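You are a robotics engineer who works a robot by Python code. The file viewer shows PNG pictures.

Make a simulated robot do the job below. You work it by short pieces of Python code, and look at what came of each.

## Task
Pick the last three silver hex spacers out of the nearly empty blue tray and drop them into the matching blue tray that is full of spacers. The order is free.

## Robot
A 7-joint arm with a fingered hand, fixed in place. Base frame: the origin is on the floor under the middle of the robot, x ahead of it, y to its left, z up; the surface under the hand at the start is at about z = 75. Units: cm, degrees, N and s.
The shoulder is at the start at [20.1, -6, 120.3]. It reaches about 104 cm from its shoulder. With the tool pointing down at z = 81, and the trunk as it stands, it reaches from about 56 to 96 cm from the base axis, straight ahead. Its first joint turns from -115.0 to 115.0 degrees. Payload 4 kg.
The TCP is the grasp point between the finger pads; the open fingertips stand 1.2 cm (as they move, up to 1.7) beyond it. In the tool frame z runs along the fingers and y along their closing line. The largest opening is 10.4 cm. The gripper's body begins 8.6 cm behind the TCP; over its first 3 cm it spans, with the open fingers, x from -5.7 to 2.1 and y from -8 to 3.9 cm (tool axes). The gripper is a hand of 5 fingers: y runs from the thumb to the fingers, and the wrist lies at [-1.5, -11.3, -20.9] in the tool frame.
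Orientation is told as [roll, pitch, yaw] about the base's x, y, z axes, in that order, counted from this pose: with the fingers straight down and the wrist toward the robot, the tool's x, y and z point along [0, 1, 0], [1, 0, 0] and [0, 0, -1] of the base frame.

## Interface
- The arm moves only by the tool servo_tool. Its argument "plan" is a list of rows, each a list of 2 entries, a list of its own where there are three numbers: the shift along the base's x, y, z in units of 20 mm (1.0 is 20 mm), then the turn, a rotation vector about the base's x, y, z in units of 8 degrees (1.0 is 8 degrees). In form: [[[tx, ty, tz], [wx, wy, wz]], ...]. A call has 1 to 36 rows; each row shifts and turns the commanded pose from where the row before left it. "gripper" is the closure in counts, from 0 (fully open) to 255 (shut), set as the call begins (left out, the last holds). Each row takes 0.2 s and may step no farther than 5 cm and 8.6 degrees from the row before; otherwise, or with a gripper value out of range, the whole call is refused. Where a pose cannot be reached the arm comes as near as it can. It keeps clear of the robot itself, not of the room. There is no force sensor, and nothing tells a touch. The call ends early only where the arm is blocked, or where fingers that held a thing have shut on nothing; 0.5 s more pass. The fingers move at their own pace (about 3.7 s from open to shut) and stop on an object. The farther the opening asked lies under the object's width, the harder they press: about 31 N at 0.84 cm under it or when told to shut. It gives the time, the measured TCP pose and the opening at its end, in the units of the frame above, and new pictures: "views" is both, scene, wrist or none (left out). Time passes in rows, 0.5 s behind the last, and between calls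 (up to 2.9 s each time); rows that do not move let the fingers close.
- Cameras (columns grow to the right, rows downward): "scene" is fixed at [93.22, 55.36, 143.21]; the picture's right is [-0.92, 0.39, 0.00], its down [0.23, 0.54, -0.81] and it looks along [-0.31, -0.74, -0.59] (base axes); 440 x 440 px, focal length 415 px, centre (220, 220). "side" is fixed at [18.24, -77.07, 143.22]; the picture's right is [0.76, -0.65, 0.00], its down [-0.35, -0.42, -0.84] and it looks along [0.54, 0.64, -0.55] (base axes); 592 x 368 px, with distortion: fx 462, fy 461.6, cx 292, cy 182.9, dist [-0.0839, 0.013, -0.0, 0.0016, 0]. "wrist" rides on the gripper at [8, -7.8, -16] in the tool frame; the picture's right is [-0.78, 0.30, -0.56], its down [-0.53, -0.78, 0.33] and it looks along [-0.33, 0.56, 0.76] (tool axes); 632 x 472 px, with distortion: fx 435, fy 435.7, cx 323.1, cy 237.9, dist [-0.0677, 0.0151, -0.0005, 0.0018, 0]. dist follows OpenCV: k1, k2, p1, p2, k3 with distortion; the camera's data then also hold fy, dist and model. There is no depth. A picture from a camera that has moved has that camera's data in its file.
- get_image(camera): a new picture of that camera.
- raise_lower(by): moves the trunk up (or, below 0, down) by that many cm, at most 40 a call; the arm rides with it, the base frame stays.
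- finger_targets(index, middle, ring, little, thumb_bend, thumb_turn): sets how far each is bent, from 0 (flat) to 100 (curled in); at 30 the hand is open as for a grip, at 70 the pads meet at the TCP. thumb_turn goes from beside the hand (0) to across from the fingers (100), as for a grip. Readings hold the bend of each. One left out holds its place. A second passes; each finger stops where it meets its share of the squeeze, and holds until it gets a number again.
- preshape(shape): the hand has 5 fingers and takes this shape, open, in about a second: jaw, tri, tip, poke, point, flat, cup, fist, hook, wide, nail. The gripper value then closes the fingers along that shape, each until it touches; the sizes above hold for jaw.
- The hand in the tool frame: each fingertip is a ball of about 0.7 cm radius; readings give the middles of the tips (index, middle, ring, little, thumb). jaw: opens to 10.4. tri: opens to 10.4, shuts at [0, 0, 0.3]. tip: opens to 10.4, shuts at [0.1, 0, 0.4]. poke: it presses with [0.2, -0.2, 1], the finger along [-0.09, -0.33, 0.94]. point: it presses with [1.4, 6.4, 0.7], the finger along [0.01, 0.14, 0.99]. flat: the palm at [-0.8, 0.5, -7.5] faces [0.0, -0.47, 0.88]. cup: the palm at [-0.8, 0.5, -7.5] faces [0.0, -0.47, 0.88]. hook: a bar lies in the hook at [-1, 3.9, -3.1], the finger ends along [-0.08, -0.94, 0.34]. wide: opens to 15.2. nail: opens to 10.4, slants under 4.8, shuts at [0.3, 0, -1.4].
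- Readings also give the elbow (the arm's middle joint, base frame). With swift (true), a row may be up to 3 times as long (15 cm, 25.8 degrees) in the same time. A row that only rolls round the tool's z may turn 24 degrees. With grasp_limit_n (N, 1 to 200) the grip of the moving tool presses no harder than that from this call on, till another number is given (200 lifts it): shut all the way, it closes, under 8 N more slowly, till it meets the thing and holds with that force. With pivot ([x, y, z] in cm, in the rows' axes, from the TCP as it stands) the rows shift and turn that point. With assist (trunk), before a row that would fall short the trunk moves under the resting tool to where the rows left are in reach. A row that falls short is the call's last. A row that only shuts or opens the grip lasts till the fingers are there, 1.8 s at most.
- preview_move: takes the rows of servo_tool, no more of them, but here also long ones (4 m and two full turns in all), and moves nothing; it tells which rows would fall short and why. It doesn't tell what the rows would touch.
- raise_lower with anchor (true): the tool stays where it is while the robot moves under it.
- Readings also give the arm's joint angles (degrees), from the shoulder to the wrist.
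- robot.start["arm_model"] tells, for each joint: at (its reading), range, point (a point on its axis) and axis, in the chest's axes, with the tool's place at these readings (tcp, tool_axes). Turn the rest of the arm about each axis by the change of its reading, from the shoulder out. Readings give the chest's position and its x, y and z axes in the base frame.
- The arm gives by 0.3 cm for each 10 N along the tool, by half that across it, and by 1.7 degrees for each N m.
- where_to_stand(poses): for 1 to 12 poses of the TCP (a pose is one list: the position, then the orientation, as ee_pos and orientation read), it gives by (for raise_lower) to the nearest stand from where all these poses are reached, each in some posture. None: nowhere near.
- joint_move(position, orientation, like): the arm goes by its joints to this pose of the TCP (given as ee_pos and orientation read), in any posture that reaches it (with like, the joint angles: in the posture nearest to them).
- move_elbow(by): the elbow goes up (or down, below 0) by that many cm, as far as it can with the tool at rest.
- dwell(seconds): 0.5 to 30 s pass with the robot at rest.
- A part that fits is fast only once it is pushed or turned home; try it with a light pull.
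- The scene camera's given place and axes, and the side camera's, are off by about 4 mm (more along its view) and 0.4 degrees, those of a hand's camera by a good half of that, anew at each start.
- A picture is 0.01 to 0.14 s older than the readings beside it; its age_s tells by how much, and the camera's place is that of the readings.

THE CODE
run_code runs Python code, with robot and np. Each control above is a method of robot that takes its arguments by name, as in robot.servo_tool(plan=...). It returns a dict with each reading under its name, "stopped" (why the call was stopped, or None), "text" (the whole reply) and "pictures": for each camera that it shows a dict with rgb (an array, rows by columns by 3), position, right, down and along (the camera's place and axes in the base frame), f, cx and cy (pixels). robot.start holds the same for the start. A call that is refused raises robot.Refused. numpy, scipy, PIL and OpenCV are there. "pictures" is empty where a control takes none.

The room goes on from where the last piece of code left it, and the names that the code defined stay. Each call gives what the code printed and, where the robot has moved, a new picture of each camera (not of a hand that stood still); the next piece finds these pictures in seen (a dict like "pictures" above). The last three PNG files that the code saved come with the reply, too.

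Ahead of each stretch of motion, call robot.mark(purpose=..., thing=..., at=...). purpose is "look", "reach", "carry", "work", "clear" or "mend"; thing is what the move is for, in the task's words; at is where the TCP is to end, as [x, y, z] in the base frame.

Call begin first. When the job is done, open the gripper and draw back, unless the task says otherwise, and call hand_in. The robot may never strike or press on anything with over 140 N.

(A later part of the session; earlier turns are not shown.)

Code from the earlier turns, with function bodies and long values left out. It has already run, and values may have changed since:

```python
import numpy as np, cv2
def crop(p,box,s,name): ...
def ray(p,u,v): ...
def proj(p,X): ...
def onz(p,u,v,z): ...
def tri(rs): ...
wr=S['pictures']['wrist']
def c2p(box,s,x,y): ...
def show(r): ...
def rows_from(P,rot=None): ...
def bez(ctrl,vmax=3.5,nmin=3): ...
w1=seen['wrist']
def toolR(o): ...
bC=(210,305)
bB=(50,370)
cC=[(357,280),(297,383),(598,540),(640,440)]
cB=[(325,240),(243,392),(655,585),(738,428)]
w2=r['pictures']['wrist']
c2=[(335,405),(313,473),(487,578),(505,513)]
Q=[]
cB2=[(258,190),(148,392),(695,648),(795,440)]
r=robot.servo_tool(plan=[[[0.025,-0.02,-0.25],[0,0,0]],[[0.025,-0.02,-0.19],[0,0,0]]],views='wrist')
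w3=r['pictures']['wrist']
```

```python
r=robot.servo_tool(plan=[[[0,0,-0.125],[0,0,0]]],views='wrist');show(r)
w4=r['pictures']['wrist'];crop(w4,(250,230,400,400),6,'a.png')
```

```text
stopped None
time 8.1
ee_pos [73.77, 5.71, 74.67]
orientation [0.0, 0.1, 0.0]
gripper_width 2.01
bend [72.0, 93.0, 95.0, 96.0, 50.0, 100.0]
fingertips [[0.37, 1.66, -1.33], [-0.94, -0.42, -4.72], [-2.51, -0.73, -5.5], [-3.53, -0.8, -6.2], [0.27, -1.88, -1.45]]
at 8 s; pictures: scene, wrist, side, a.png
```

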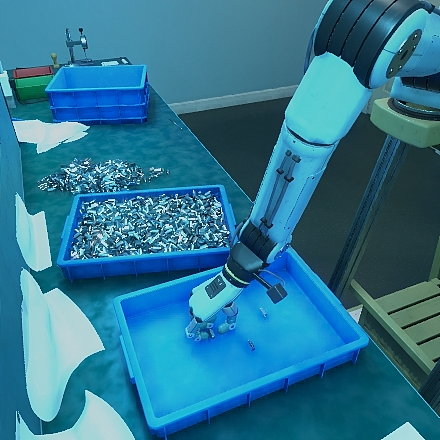

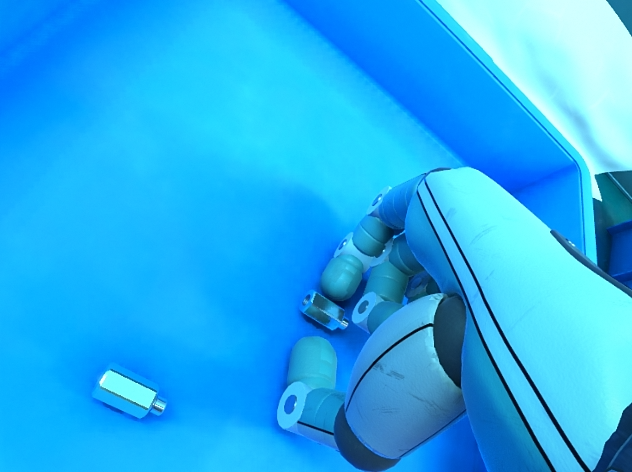

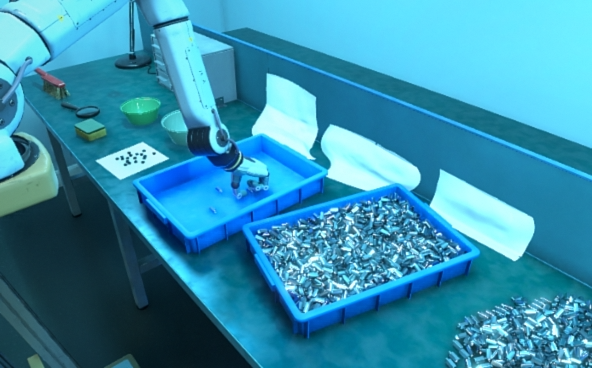

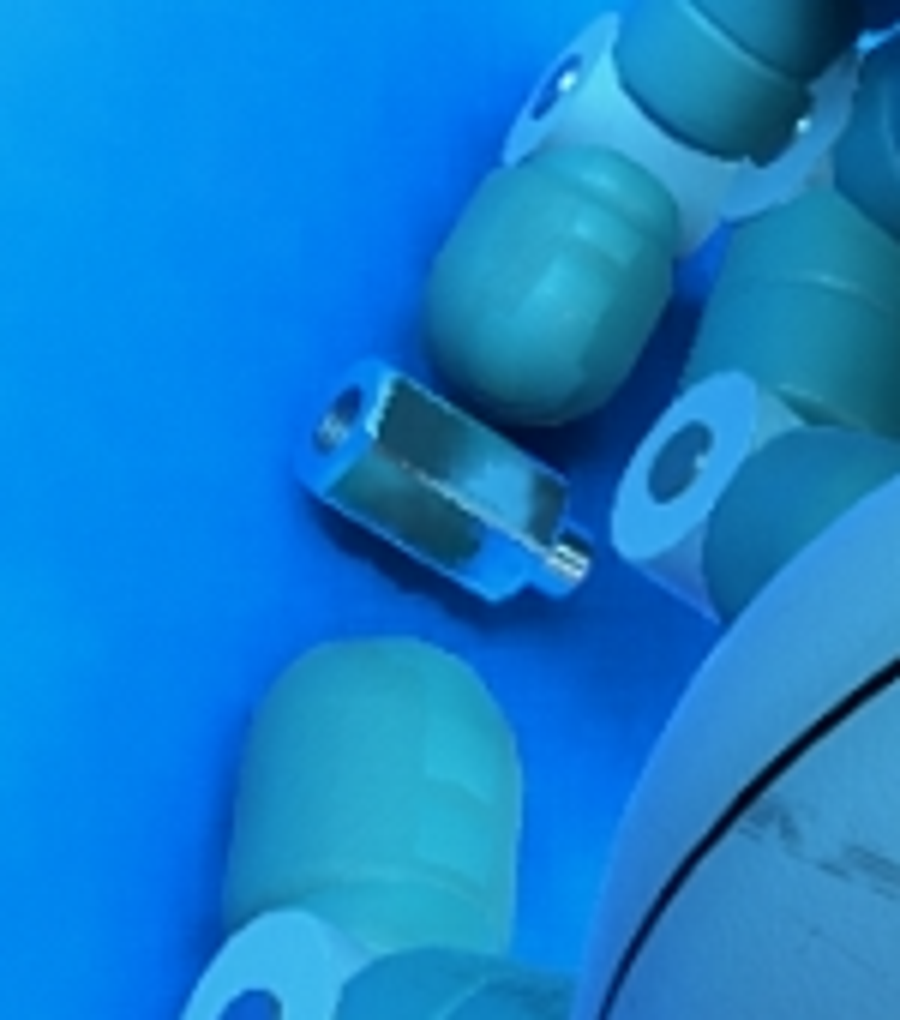

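```python
Z=[[0,0,0],[0,0,0]]
r=robot.servo_tool(plan=[Z],gripper=255,grasp_limit_n=5,views='wrist');show(r)
w5=r['pictures']['wrist'];crop(w5,(250,230,400,400),6,'a.png')
```

```text
stopped None
time 9.8
ee_pos [73.79, 5.72, 74.66]
orientation [0.1, 0.1, 0.0]
gripper_width 0.86
bend [75.0, 98.0, 100.0, 100.0, 50.0, 100.0]
fingertips [[0.41, 1.04, -1.56], [-0.93, -0.38, -5.49], [-2.34, -0.7, -6.22], [-3.57, -0.75, -6.81], [0.32, -1.15, -1.58]]
at 10 s; pictures: scene, wrist, side, a.png
```

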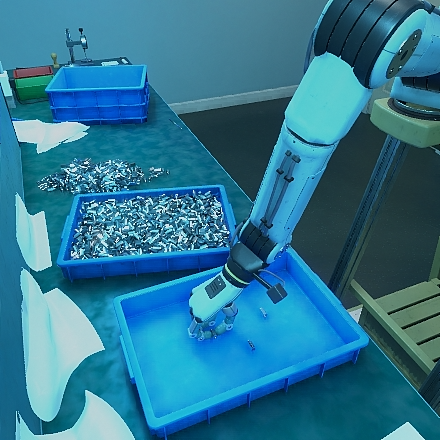

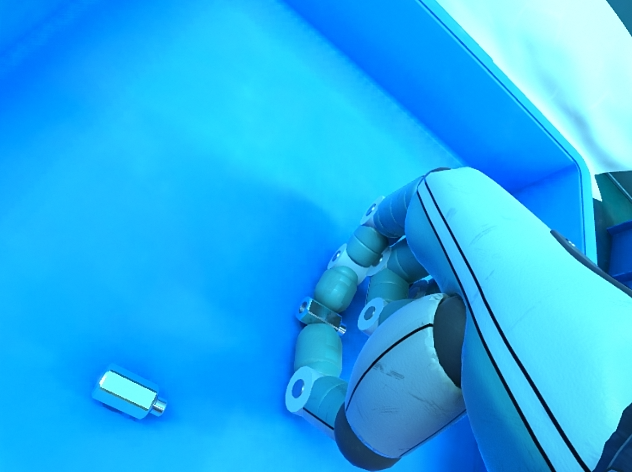

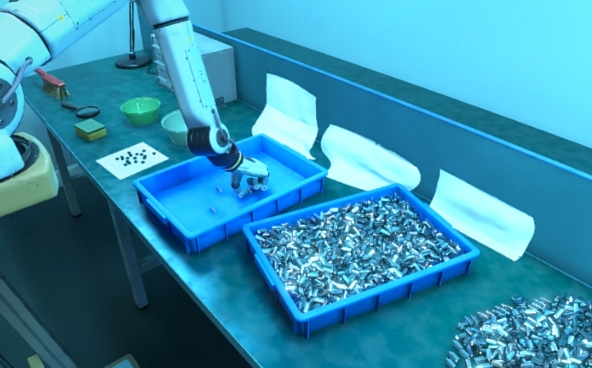

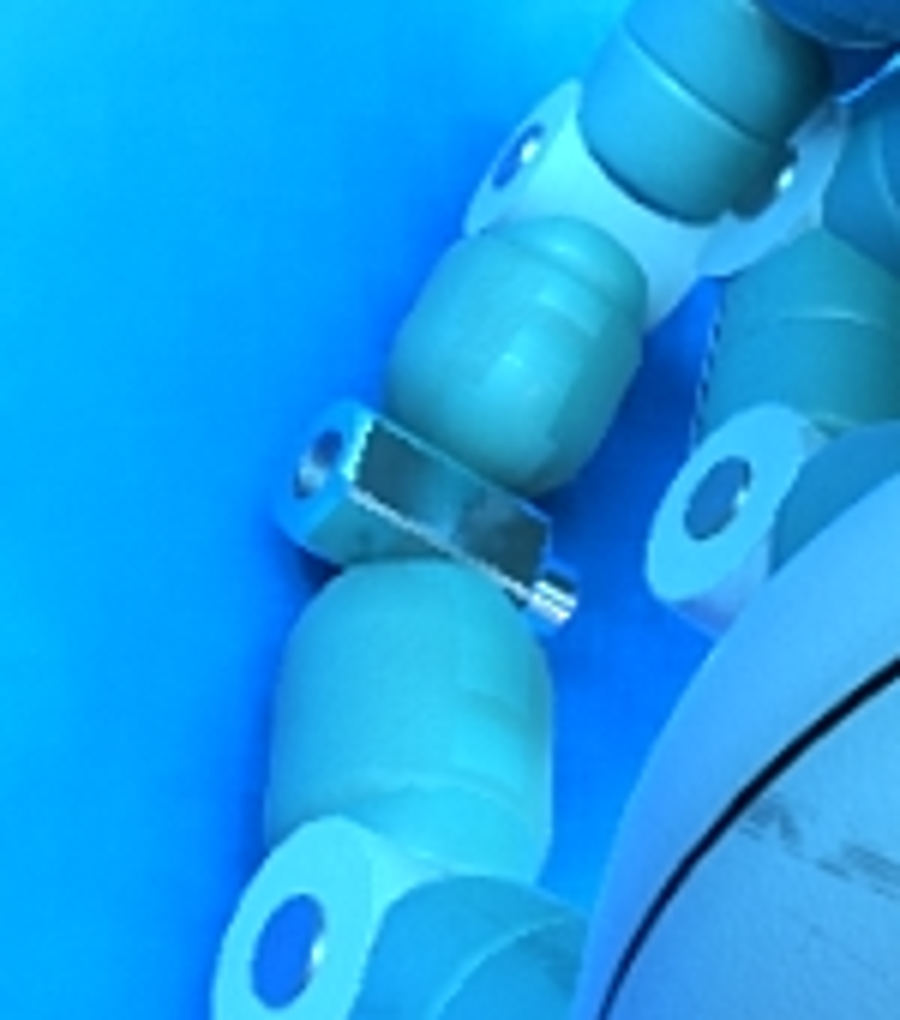

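```python
robot.mark(purpose='carry',thing='silver hex spacer',at=[75,-27,83])
r=robot.servo_tool(plan=[[[0,0,0.4],[0,0,0]]]*3,views='wrist');show(r)
w6=r['pictures']['wrist'];crop(w6,(250,230,400,400),6,'a.png')
```

```text
stopped None
time 11.0
ee_pos [73.78, 5.79, 76.93]
orientation [0.0, 0.2, 0.0]
gripper_width 0.52
bend [75.0, 100.0, 100.0, 100.0, 50.0, 100.0]
fingertips [[0.42, 0.88, -1.33], [-0.95, -0.33, -5.73], [-2.53, -0.52, -6.41], [-3.76, -0.59, -6.93], [0.34, -1.27, -1.46]]
at 11 s; pictures: scene, wrist, side, a.png
```

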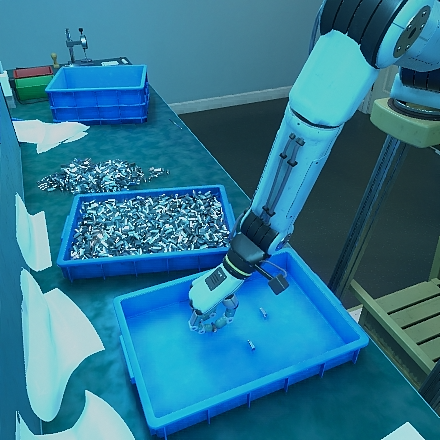

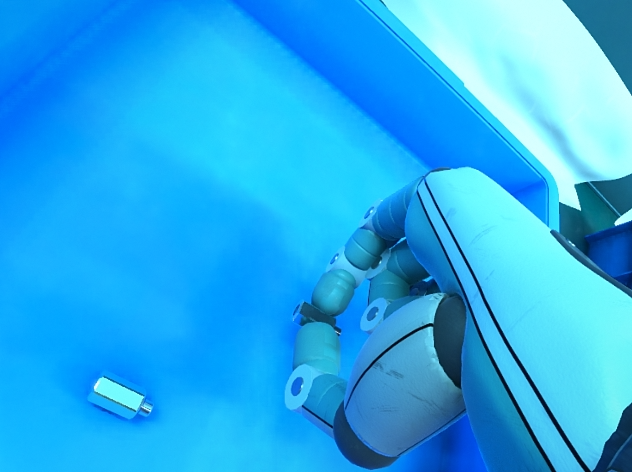

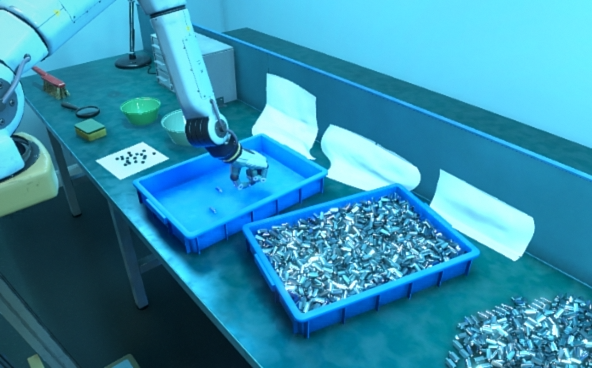

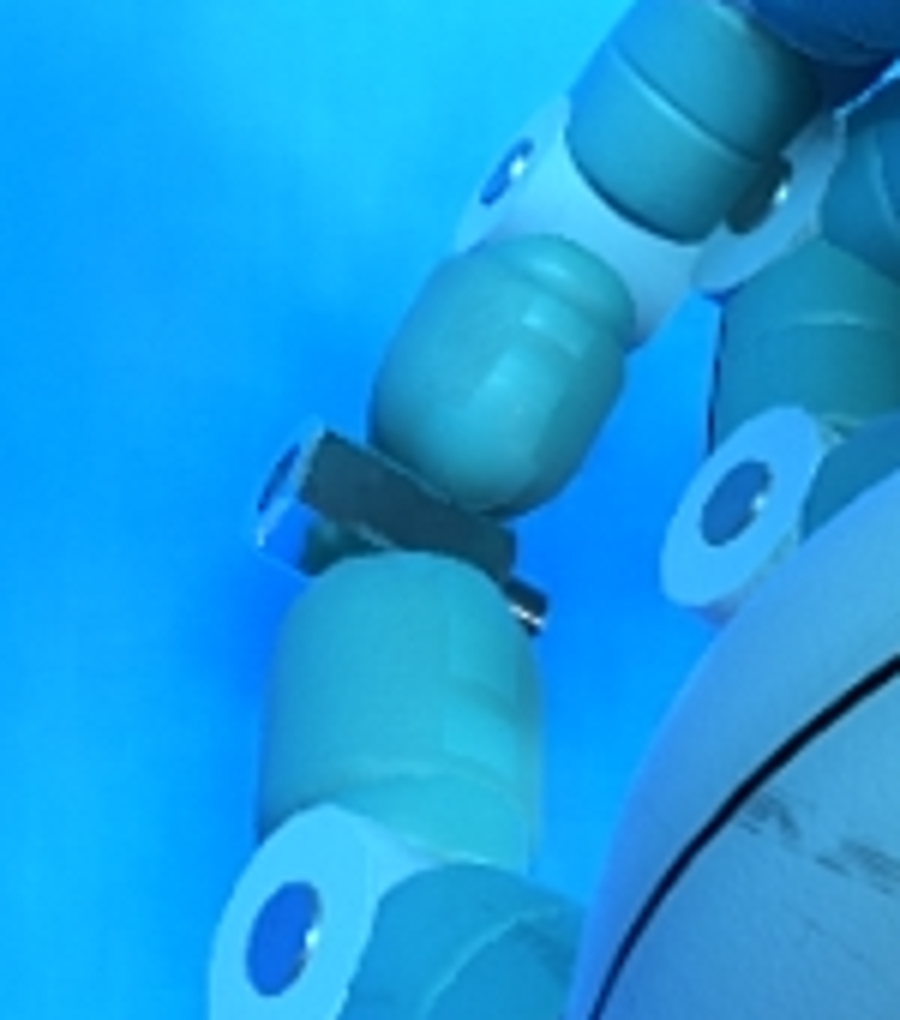

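```python
p=np.array(r['ee_pos']);goal=np.array([74,-26,82.3])
robot.mark(purpose='carry',thing='silver hex spacer',at=list(goal))
P=bez([p,p+[0,0,9],[p[0],0,88],[74,-26,88],goal],3.5);print(P)
r=robot.servo_tool(plan=rows_from(P),views='wrist');show(r)
w7=r['pictures']['wrist'];crop(w7,(250,230,400,400),6,'a.png')
```

```text
[[ 73.78   5.79  76.93]
 [ 73.78   5.79  77.31]
 [ 73.78   5.72  78.4 ]
 [ 73.78   5.41  80.07]
 [ 73.78   4.46  82.07]
 [ 73.79   2.56  83.88]
 [ 73.81  -0.1   85.17]
 [ 73.83  -3.2   85.99]
 [ 73.85  -6.51  86.45]
 [ 73.87  -9.9   86.65]
 [ 73.9  -13.25  86.62]
 [ 73.92 -16.45  86.39]
 [ 73.95 -19.39  85.97]
 [ 73.97 -21.96  85.37]
 [ 73.98 -24.03  84.58]
 [ 74.   -25.42  83.61]
 [ 74.   -25.96  82.68]
 [ 74.   -26.    82.3 ]]
stopped None
time 15.0
ee_pos [73.92, -26.25, 82.31]
orientation [0.1, 0.2, 0.0]
gripper_width 0.53
bend [75.0, 100.0, 100.0, 100.0, 50.0, 100.0]
fingertips [[0.46, 0.79, -1.38], [-0.95, -0.33, -5.73], [-2.53, -0.52, -6.41], [-3.76, -0.59, -6.93], [0.34, -1.27, -1.46]]
at 15 s; pictures: scene, wrist, side, a.png
```

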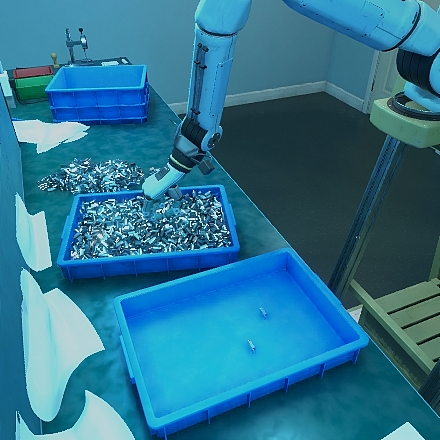

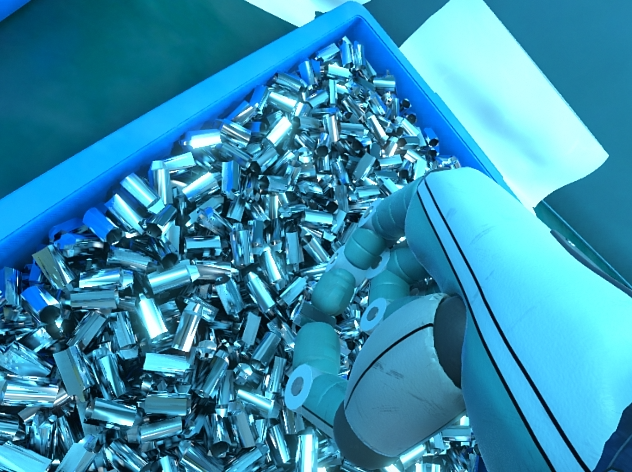

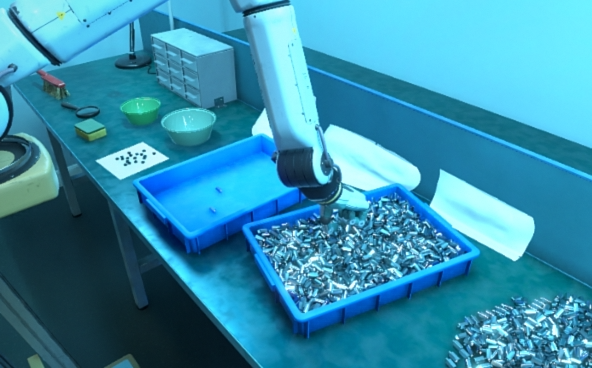

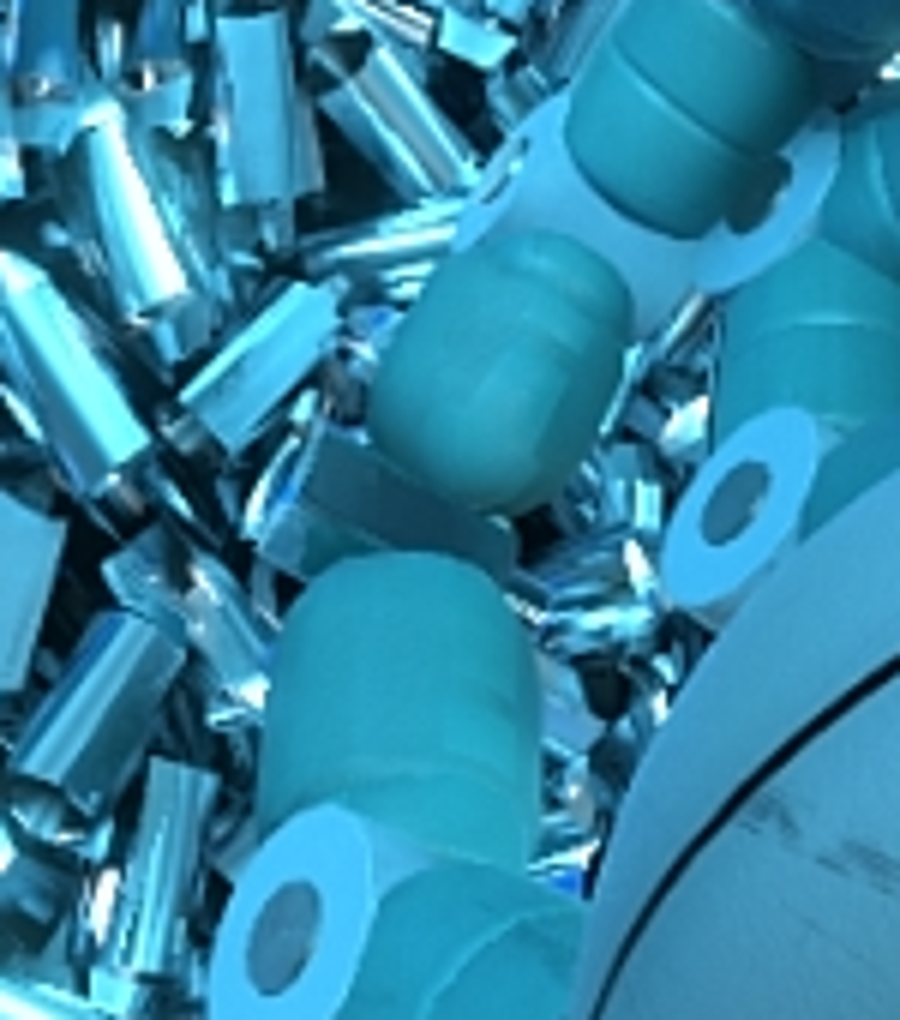

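```python
def ortho(p,z,x0,x1,y0,y1,st=0.1):
    X,Y=np.meshgrid(np.arange(x0,x1,st),np.arange(y0,y1,st))
    uv=proj(p,np.stack([X.ravel(),Y.ravel(),np.full(X.size,z)],1)).astype(np.float32)
    g=cv2.cvtColor(p['rgb'],cv2.COLOR_RGB2GRAY).astype(np.float32)
    return cv2.GaussianBlur(cv2.remap(g,uv[:,0].reshape(X.shape),uv[:,1].reshape(X.shape),cv2.INTER_LINEAR),(0,0),1.5)
for box in [(68,73,-26,-21),(73,78,-26,-21),(78,84,-28,-23)]:
    s=[(round(float(np.corrcoef(ortho(wr,z,*box).ravel(),ortho(w7,z,*box).ravel())[0,1]),2),round(float(z),1)) for z in np.arange(77,83,0.2)]
    print(sorted(s)[-3:])
```

```text
[(0.8, 79.6), (0.81, 79.0), (0.81, 79.2)]
[(0.72, 79.4), (0.72, 79.8), (0.73, 79.6)]
[(0.66, 79.8), (0.67, 79.4), (0.68, 79.6)]
at 15 s; pictures: none, as the robot has not moved
```

```python
robot.mark(purpose='carry',thing='silver hex spacer',at=[74,-26,80.9])
r=robot.servo_tool(plan=[[[0,0,-0.35],[0,0,0]]]*2,views='wrist');wa=r['pictures']['wrist']
robot.mark(purpose='clear',thing='silver hex spacer',at=[74,-26,80.9])
r=robot.servo_tool(plan=[Z],gripper=204,views='wrist');show(r)
wb=r['pictures']['wrist'];crop(wa,(220,230,400,420),5,'a.png');crop(wb,(220,230,400,420),5,'b.png')
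```

```text
stopped None
time 17.7
ee_pos [73.89, -26.28, 81.0]
orientation [0.1, 0.2, 0.0]
gripper_width 1.99
bend [72.0, 93.0, 96.0, 97.0, 50.0, 100.0]
fingertips [[0.29, 1.84, -1.31], [-0.87, -0.39, -4.87], [-2.46, -0.62, -5.58], [-3.61, -0.85, -6.27], [0.19, -1.72, -1.47]]
at 18 s; pictures: scene, wrist, side, a.png, b.png
```

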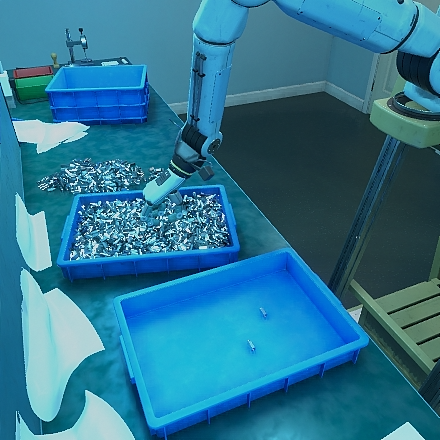

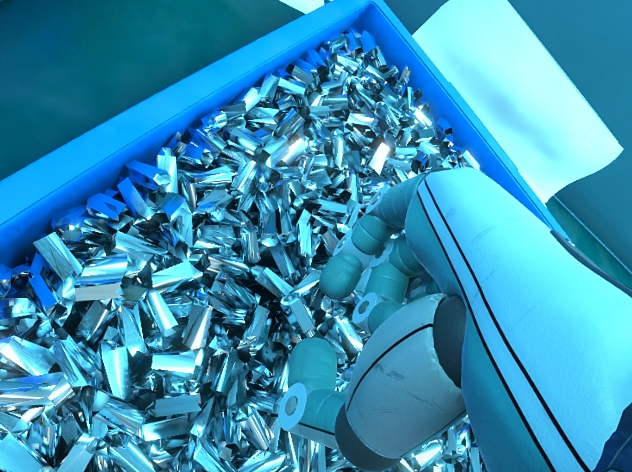

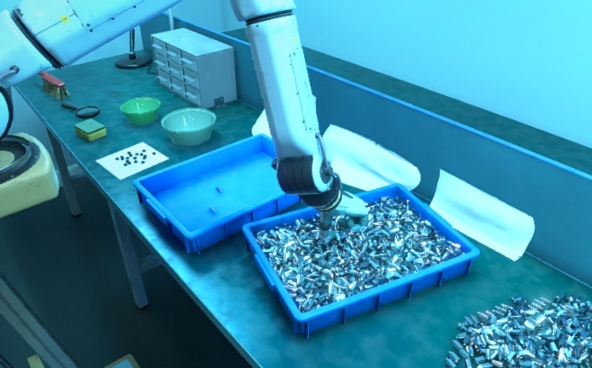

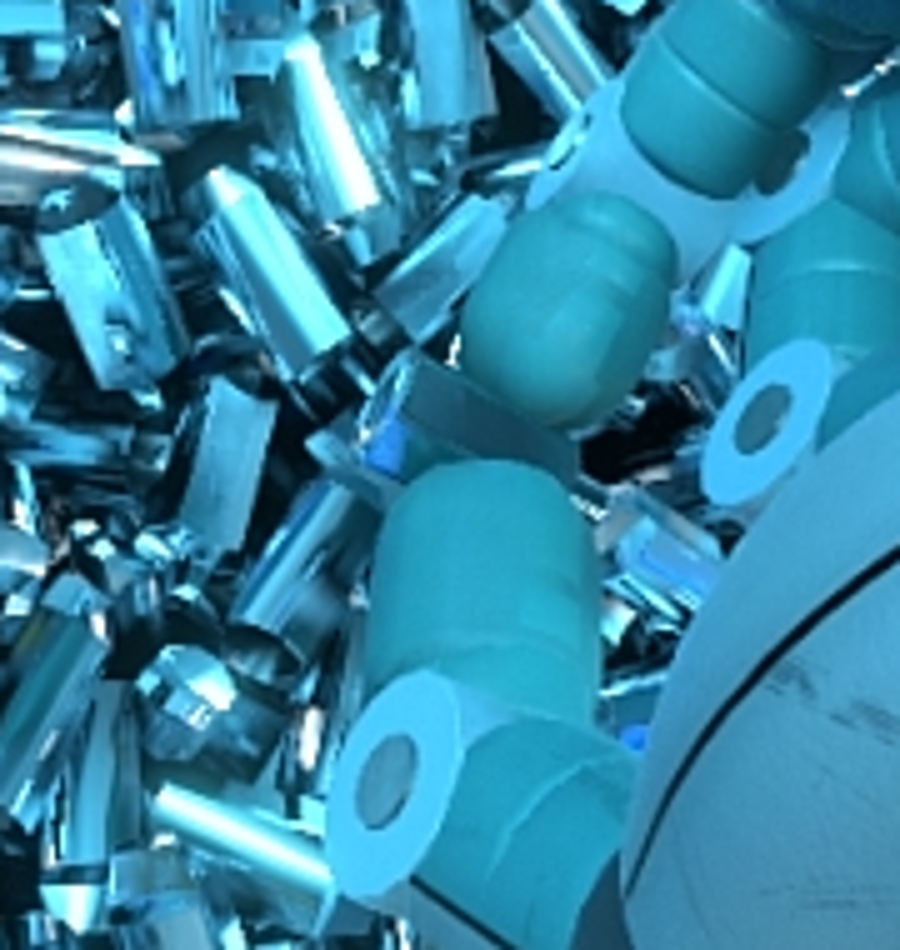

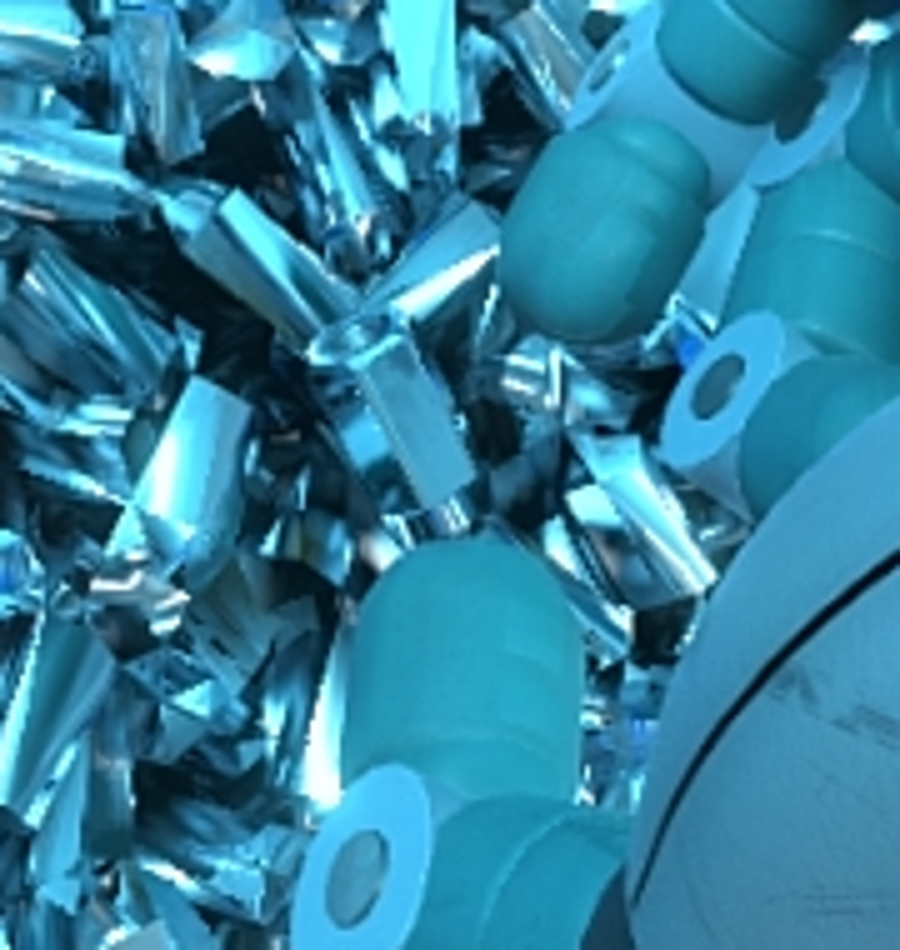

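```python
p=np.array(r['ee_pos']);goal=np.array([67.78,11.1,76.2])
robot.mark(purpose='reach',thing='silver hex spacer',at=[67.8,11.15,74.6])
P=bez([p,p+[0,0,8],[68,8,89],[67.78,11.1,87],goal],4.0);print(P)
r=robot.servo_tool(plan=rows_from(P),views='wrist');show(r)
w8=r['pictures']['wrist'];crop(w8,(250,230,400,400),6,'a.png')
```

```text
[[ 73.89 -26.28  81.  ]
 [ 73.88 -26.24  81.41]
 [ 73.81 -25.79  82.49]
 [ 73.58 -24.46  83.75]
 [ 73.22 -22.33  84.86]
 [ 72.75 -19.6   85.76]
 [ 72.21 -16.43  86.46]
 [ 71.63 -12.93  86.96]
 [ 71.01  -9.21  87.27]
 [ 70.37  -5.39  87.35]
 [ 69.74  -1.58  87.19]
 [ 69.15   2.12  86.7 ]
 [ 68.6    5.53  85.78]
 [ 68.16   8.38  84.21]
 [ 67.9   10.18  81.96]
 [ 67.8   10.88  79.65]
 [ 67.78  11.07  77.8 ]
 [ 67.78  11.1   76.62]
 [ 67.78  11.1   76.2 ]]
stopped None
time 22.9
ee_pos [67.66, 11.28, 76.29]
orientation [0.0, 0.2, 0.0]
gripper_width 1.99
bend [72.0, 93.0, 95.0, 96.0, 50.0, 100.0]
fingertips [[0.29, 1.84, -1.31], [-0.87, -0.39, -4.87], [-2.46, -0.63, -5.44], [-3.61, -0.85, -6.27], [0.19, -1.72, -1.47]]
at 23 s; pictures: scene, wrist, side, a.png
```

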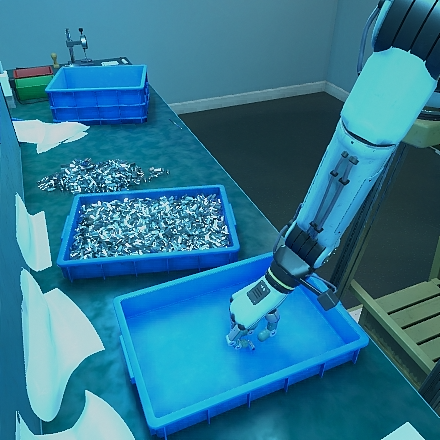

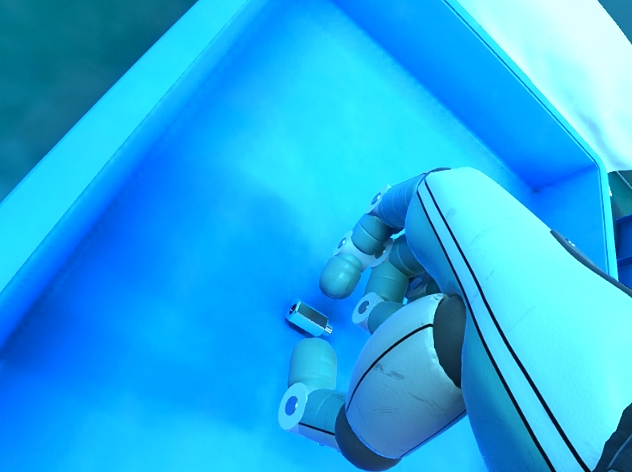

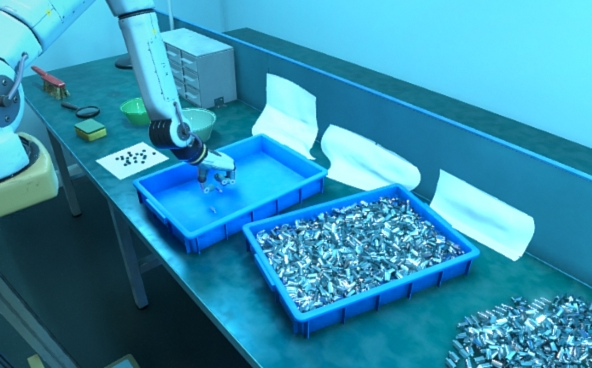

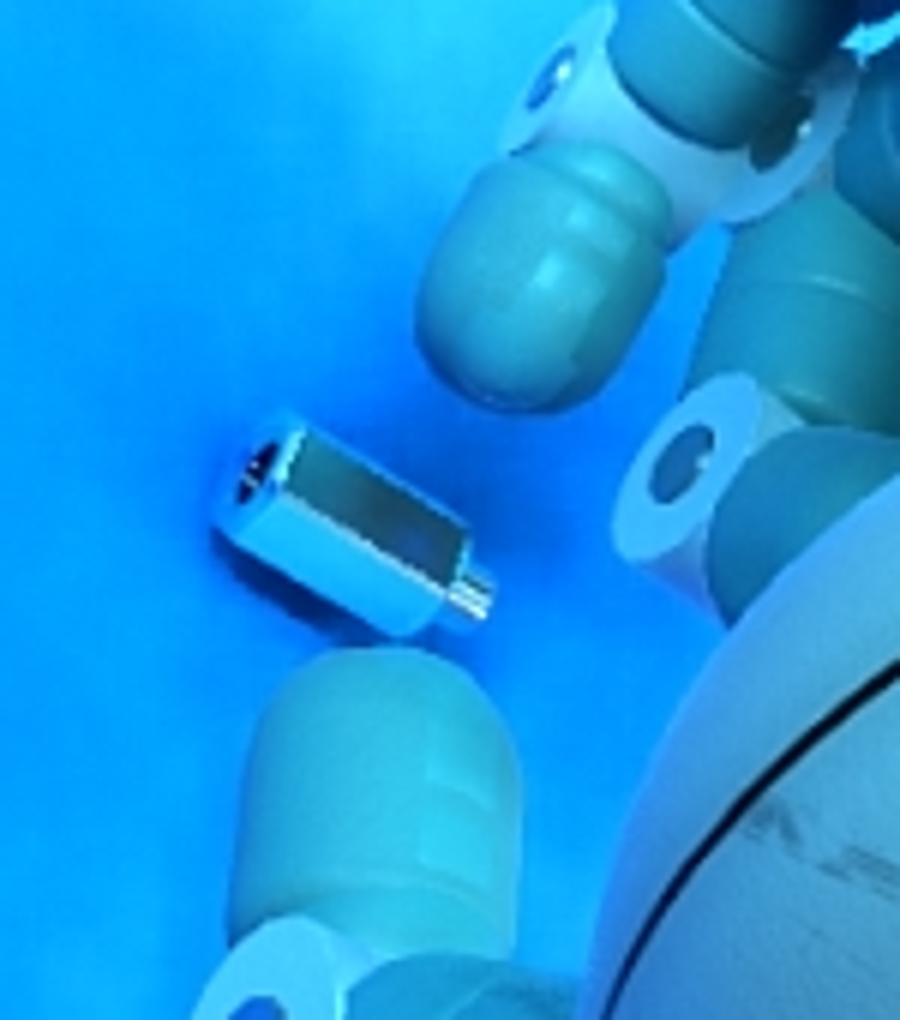

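```python
c=[(300,425),(280,490),(450,593),(472,528)]
X=np.mean([onz(w8,*c2p((250,230),6,*b),76.4) for b in c],0);print(X)
p=np.array(r['ee_pos']);g=np.array([X[0],X[1]-0.32,74.52]);d=g-p;print(d)
assert np.abs(d[:2]).max()<0.4
P=[p,[g[0],g[1],p[2]+d[2]*0.45],[g[0],g[1],p[2]+d[2]*0.8],g]
r=robot.servo_tool(plan=rows_from(P));show(r)
r=robot.servo_tool(plan=[Z],gripper=255,grasp_limit_n=5,views='wrist');show(r)
crop(r['pictures']['wrist'],(250,230,400,400),6,'a.png')
if r['gripper_width']>0.45:
    robot.mark(purpose='carry',thing='silver hex spacer',at=[70,-25,81])
    r=robot.servo_tool(plan=[[[0,0,0.4],[0,0,0]]]*3,views='wrist');show(r)
    crop(r['pictures']['wrist'],(250,230,400,400),6,'b.png')
```

```text
[67.52 11.66 76.4 ]
[-0.14  0.06 -1.77]
stopped None
time 27.7
ee_pos [67.63, 11.18, 74.71]
orientation [0.1, 0.1, 0.0]
gripper_width 2.05
bend [72.0, 93.0, 95.0, 96.0, 50.0, 100.0]
fingertips [[0.25, 1.76, -1.42], [-0.87, -0.39, -4.87], [-2.46, -0.63, -5.44], [-3.61, -0.85, -6.27], [0.19, -1.72, -1.47]]
stopped None
time 29.2
ee_pos [67.68, 11.19, 74.67]
orientation [0.1, 0.0, 0.0]
gripper_width 0.88
bend [75.0, 97.0, 99.0, 100.0, 50.0, 100.0]
fingertips [[0.41, 1.04, -1.55], [-0.73, -0.46, -5.35], [-2.53, -0.72, -6.06], [-3.59, -0.67, -6.63], [0.2, -1.22, -1.62]]
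stopped None
time 30.4
ee_pos [67.65, 11.18, 76.82]
orientation [0.0, 0.2, 0.0]
gripper_width 0.52
bend [75.0, 100.0, 100.0, 100.0, 50.0, 100.0]
fingertips [[0.4, 0.93, -1.3], [-0.77, -0.22, -5.7], [-2.55, -0.53, -6.35], [-3.74, -0.65, -6.96], [0.25, -1.16, -1.44]]
at 30 s; pictures: scene, wrist, side, a.png, b.png
```

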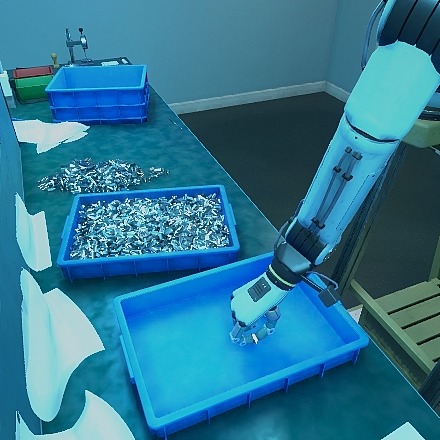

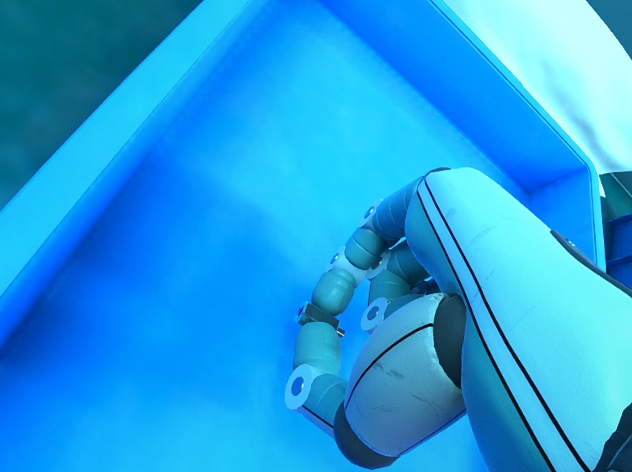

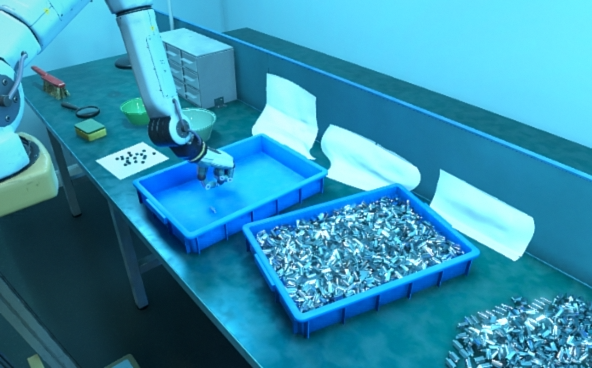

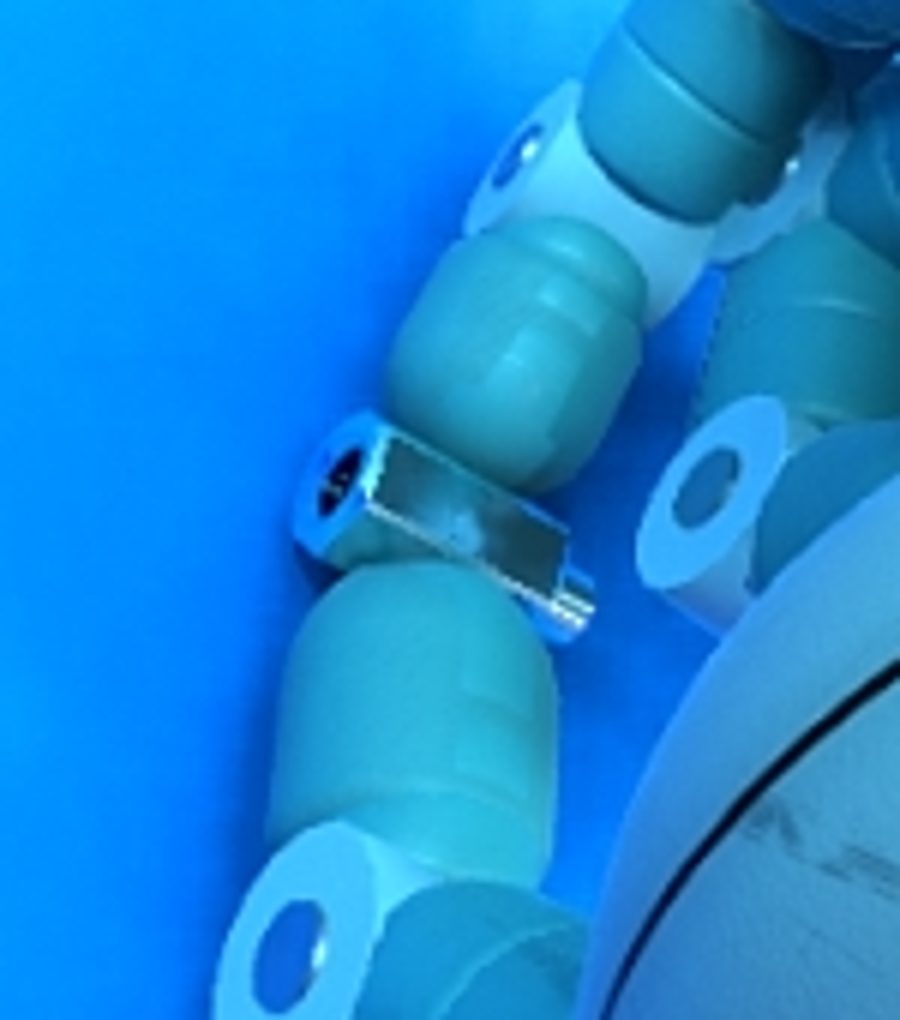

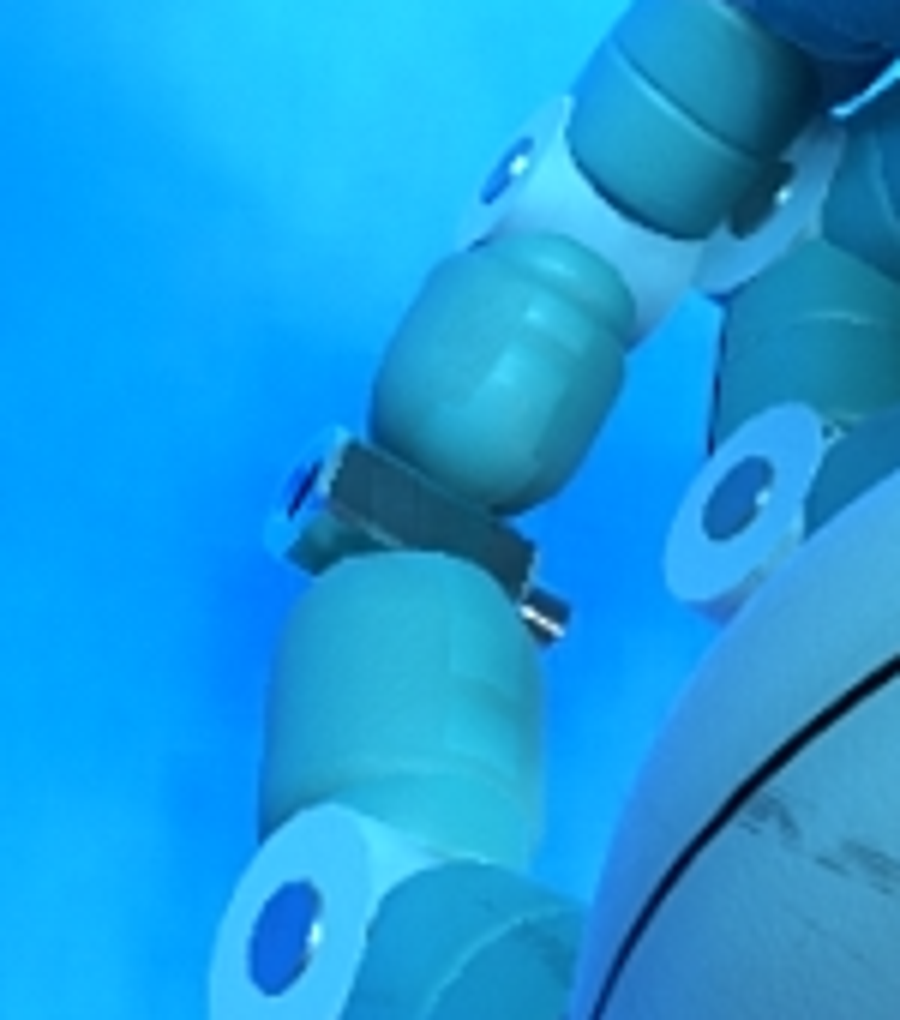

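```python
def carry(p,goal):
    p=np.array(p);goal=np.array(goal,float)
    robot.mark(purpose='carry',thing='silver hex spacer',at=list(goal))
    P=bez([p,p+[0,0,9],[p[0]+0.2*(goal[0]-p[0]),0,87.5],[goal[0],goal[1],87.5],goal],3.5)
    r=robot.servo_tool(plan=rows_from(P),views='wrist');show(r)
    crop(r['pictures']['wrist'],(220,230,400,420),5,'a.png')
    if r['stopped'] is None:
        robot.mark(purpose='clear',thing='silver hex spacer',at=list(goal))
        r=robot.servo_tool(plan=[Z],gripper=204,views='wrist');show(r)
        crop(r['pictures']['wrist'],(220,230,400,420),5,'b.png')
    return r
r=carry(r['ee_pos'],[69.5,-25,81])
```

```text
stopped None
time 34.6
ee_pos [69.34, -25.04, 81.09]
orientation [0.1, 0.2, 0.0]
gripper_width 0.51
bend [75.0, 100.0, 100.0, 100.0, 50.0, 100.0]
fingertips [[0.43, 0.82, -1.27], [-0.77, -0.22, -5.7], [-2.55, -0.53, -6.35], [-3.74, -0.65, -6.96], [0.25, -1.16, -1.44]]
stopped None
time 36.8
ee_pos [69.33, -25.04, 81.07]
orientation [0.1, 0.2, 0.0]
gripper_width 2.02
bend [72.0, 93.0, 96.0, 97.0, 50.0, 100.0]
fingertips [[0.24, 1.76, -1.22], [-0.8, -0.36, -4.72], [-2.49, -0.68, -5.61], [-3.59, -0.76, -6.35], [0.23, -1.84, -1.54]]
at 37 s; pictures: scene, wrist, side, a.png, b.png
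```

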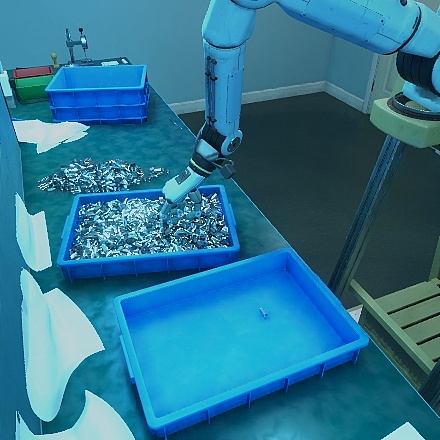

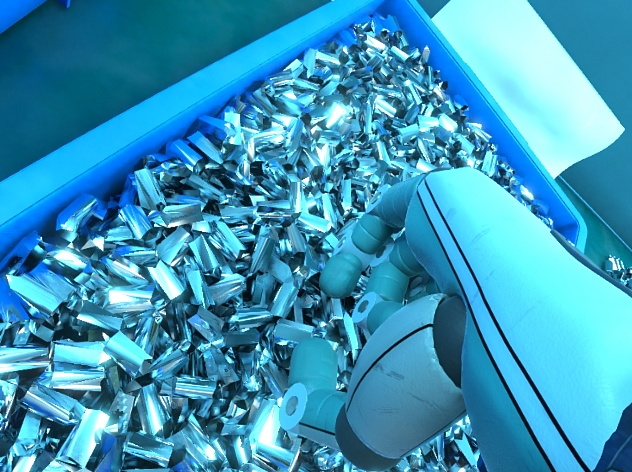

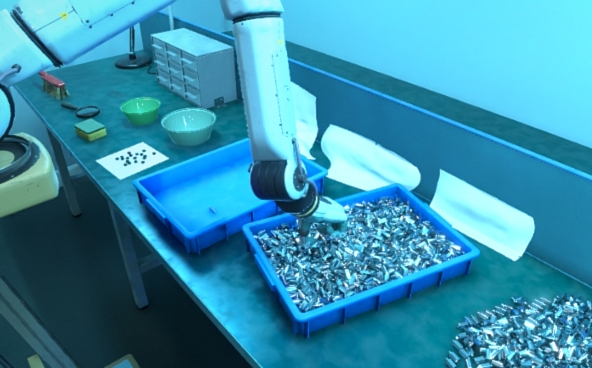

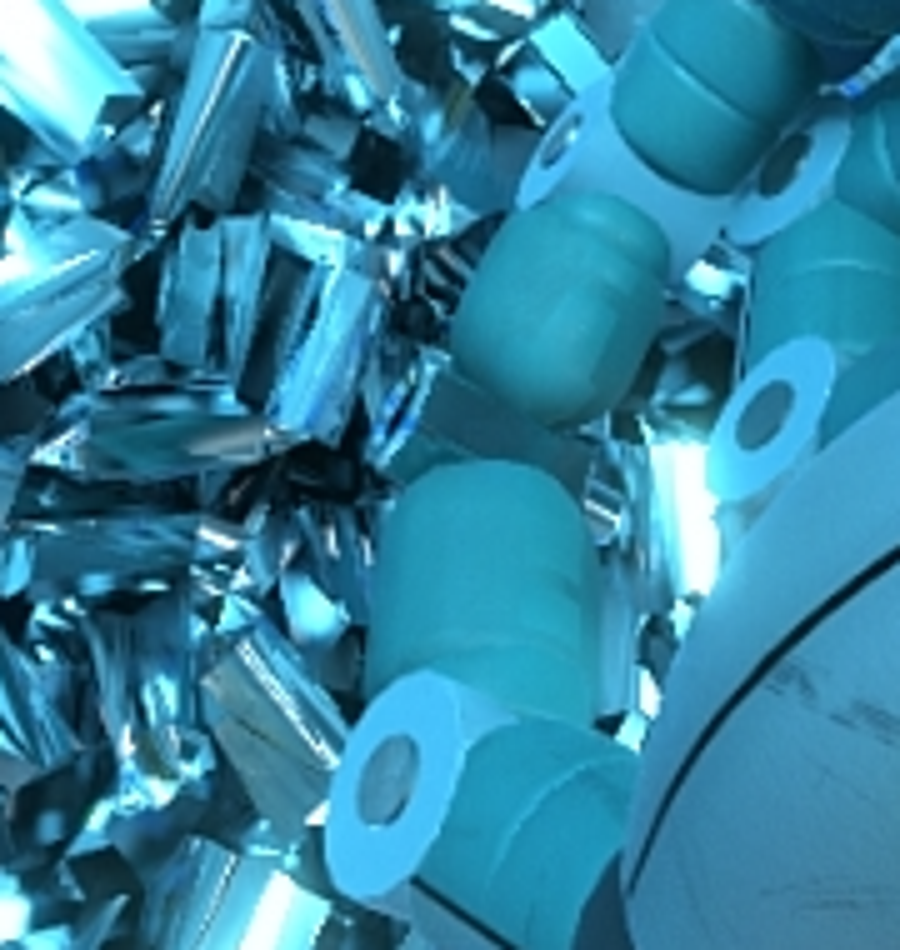

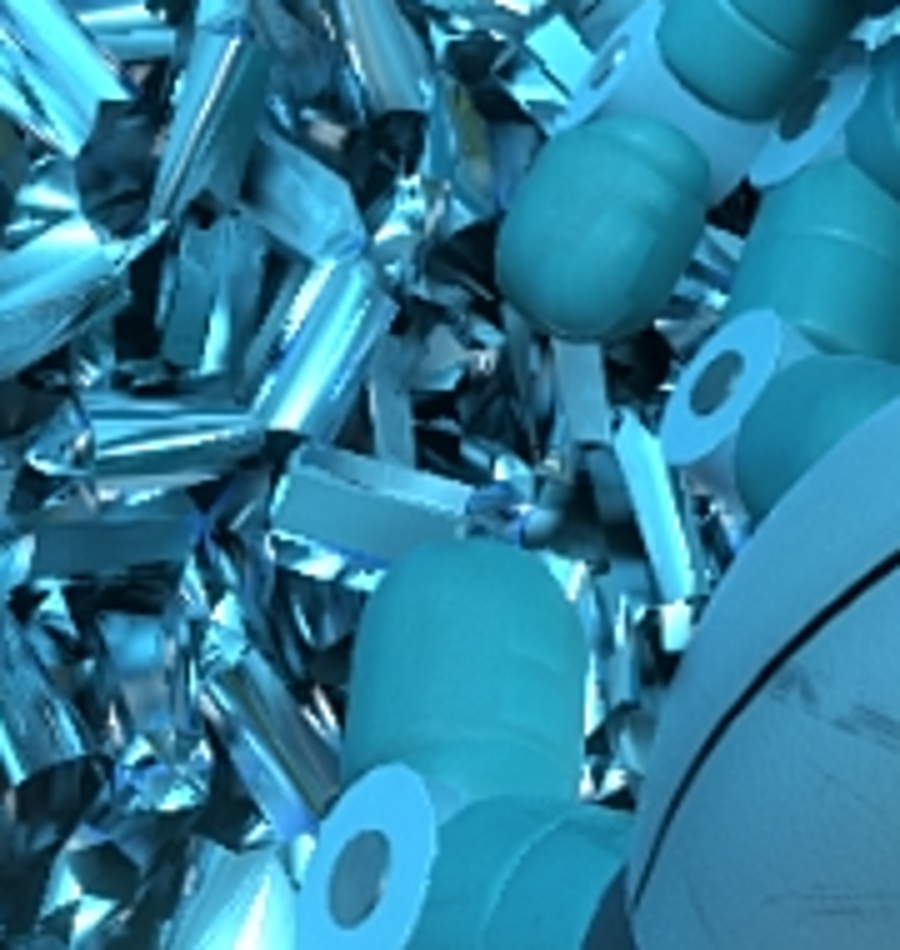

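```python
p=np.array(r['ee_pos']);goal=np.array([61.78,4.7,76.2])
robot.mark(purpose='reach',thing='silver hex spacer',at=[61.75,4.7,74.6])
P=bez([p,p+[0,0,8],[62.3,2.5,89],[61.78,4.7,87],goal],4.0)
r=robot.servo_tool(plan=rows_from(P),views='wrist');show(r)
w9=r['pictures']['wrist'];crop(w9,(250,230,400,400),6,'a.png')
```

```text
stopped None
time 41.6
ee_pos [61.84, 4.77, 76.15]
orientation [0.0, 0.2, 0.0]
gripper_width 2.02
bend [72.0, 93.0, 95.0, 96.0, 50.0, 100.0]
fingertips [[0.24, 1.76, -1.22], [-0.8, -0.36, -4.72], [-2.43, -0.69, -5.48], [-3.75, -0.76, -6.19], [0.23, -1.84, -1.54]]
at 42 s; pictures: scene, wrist, side, a.png
```

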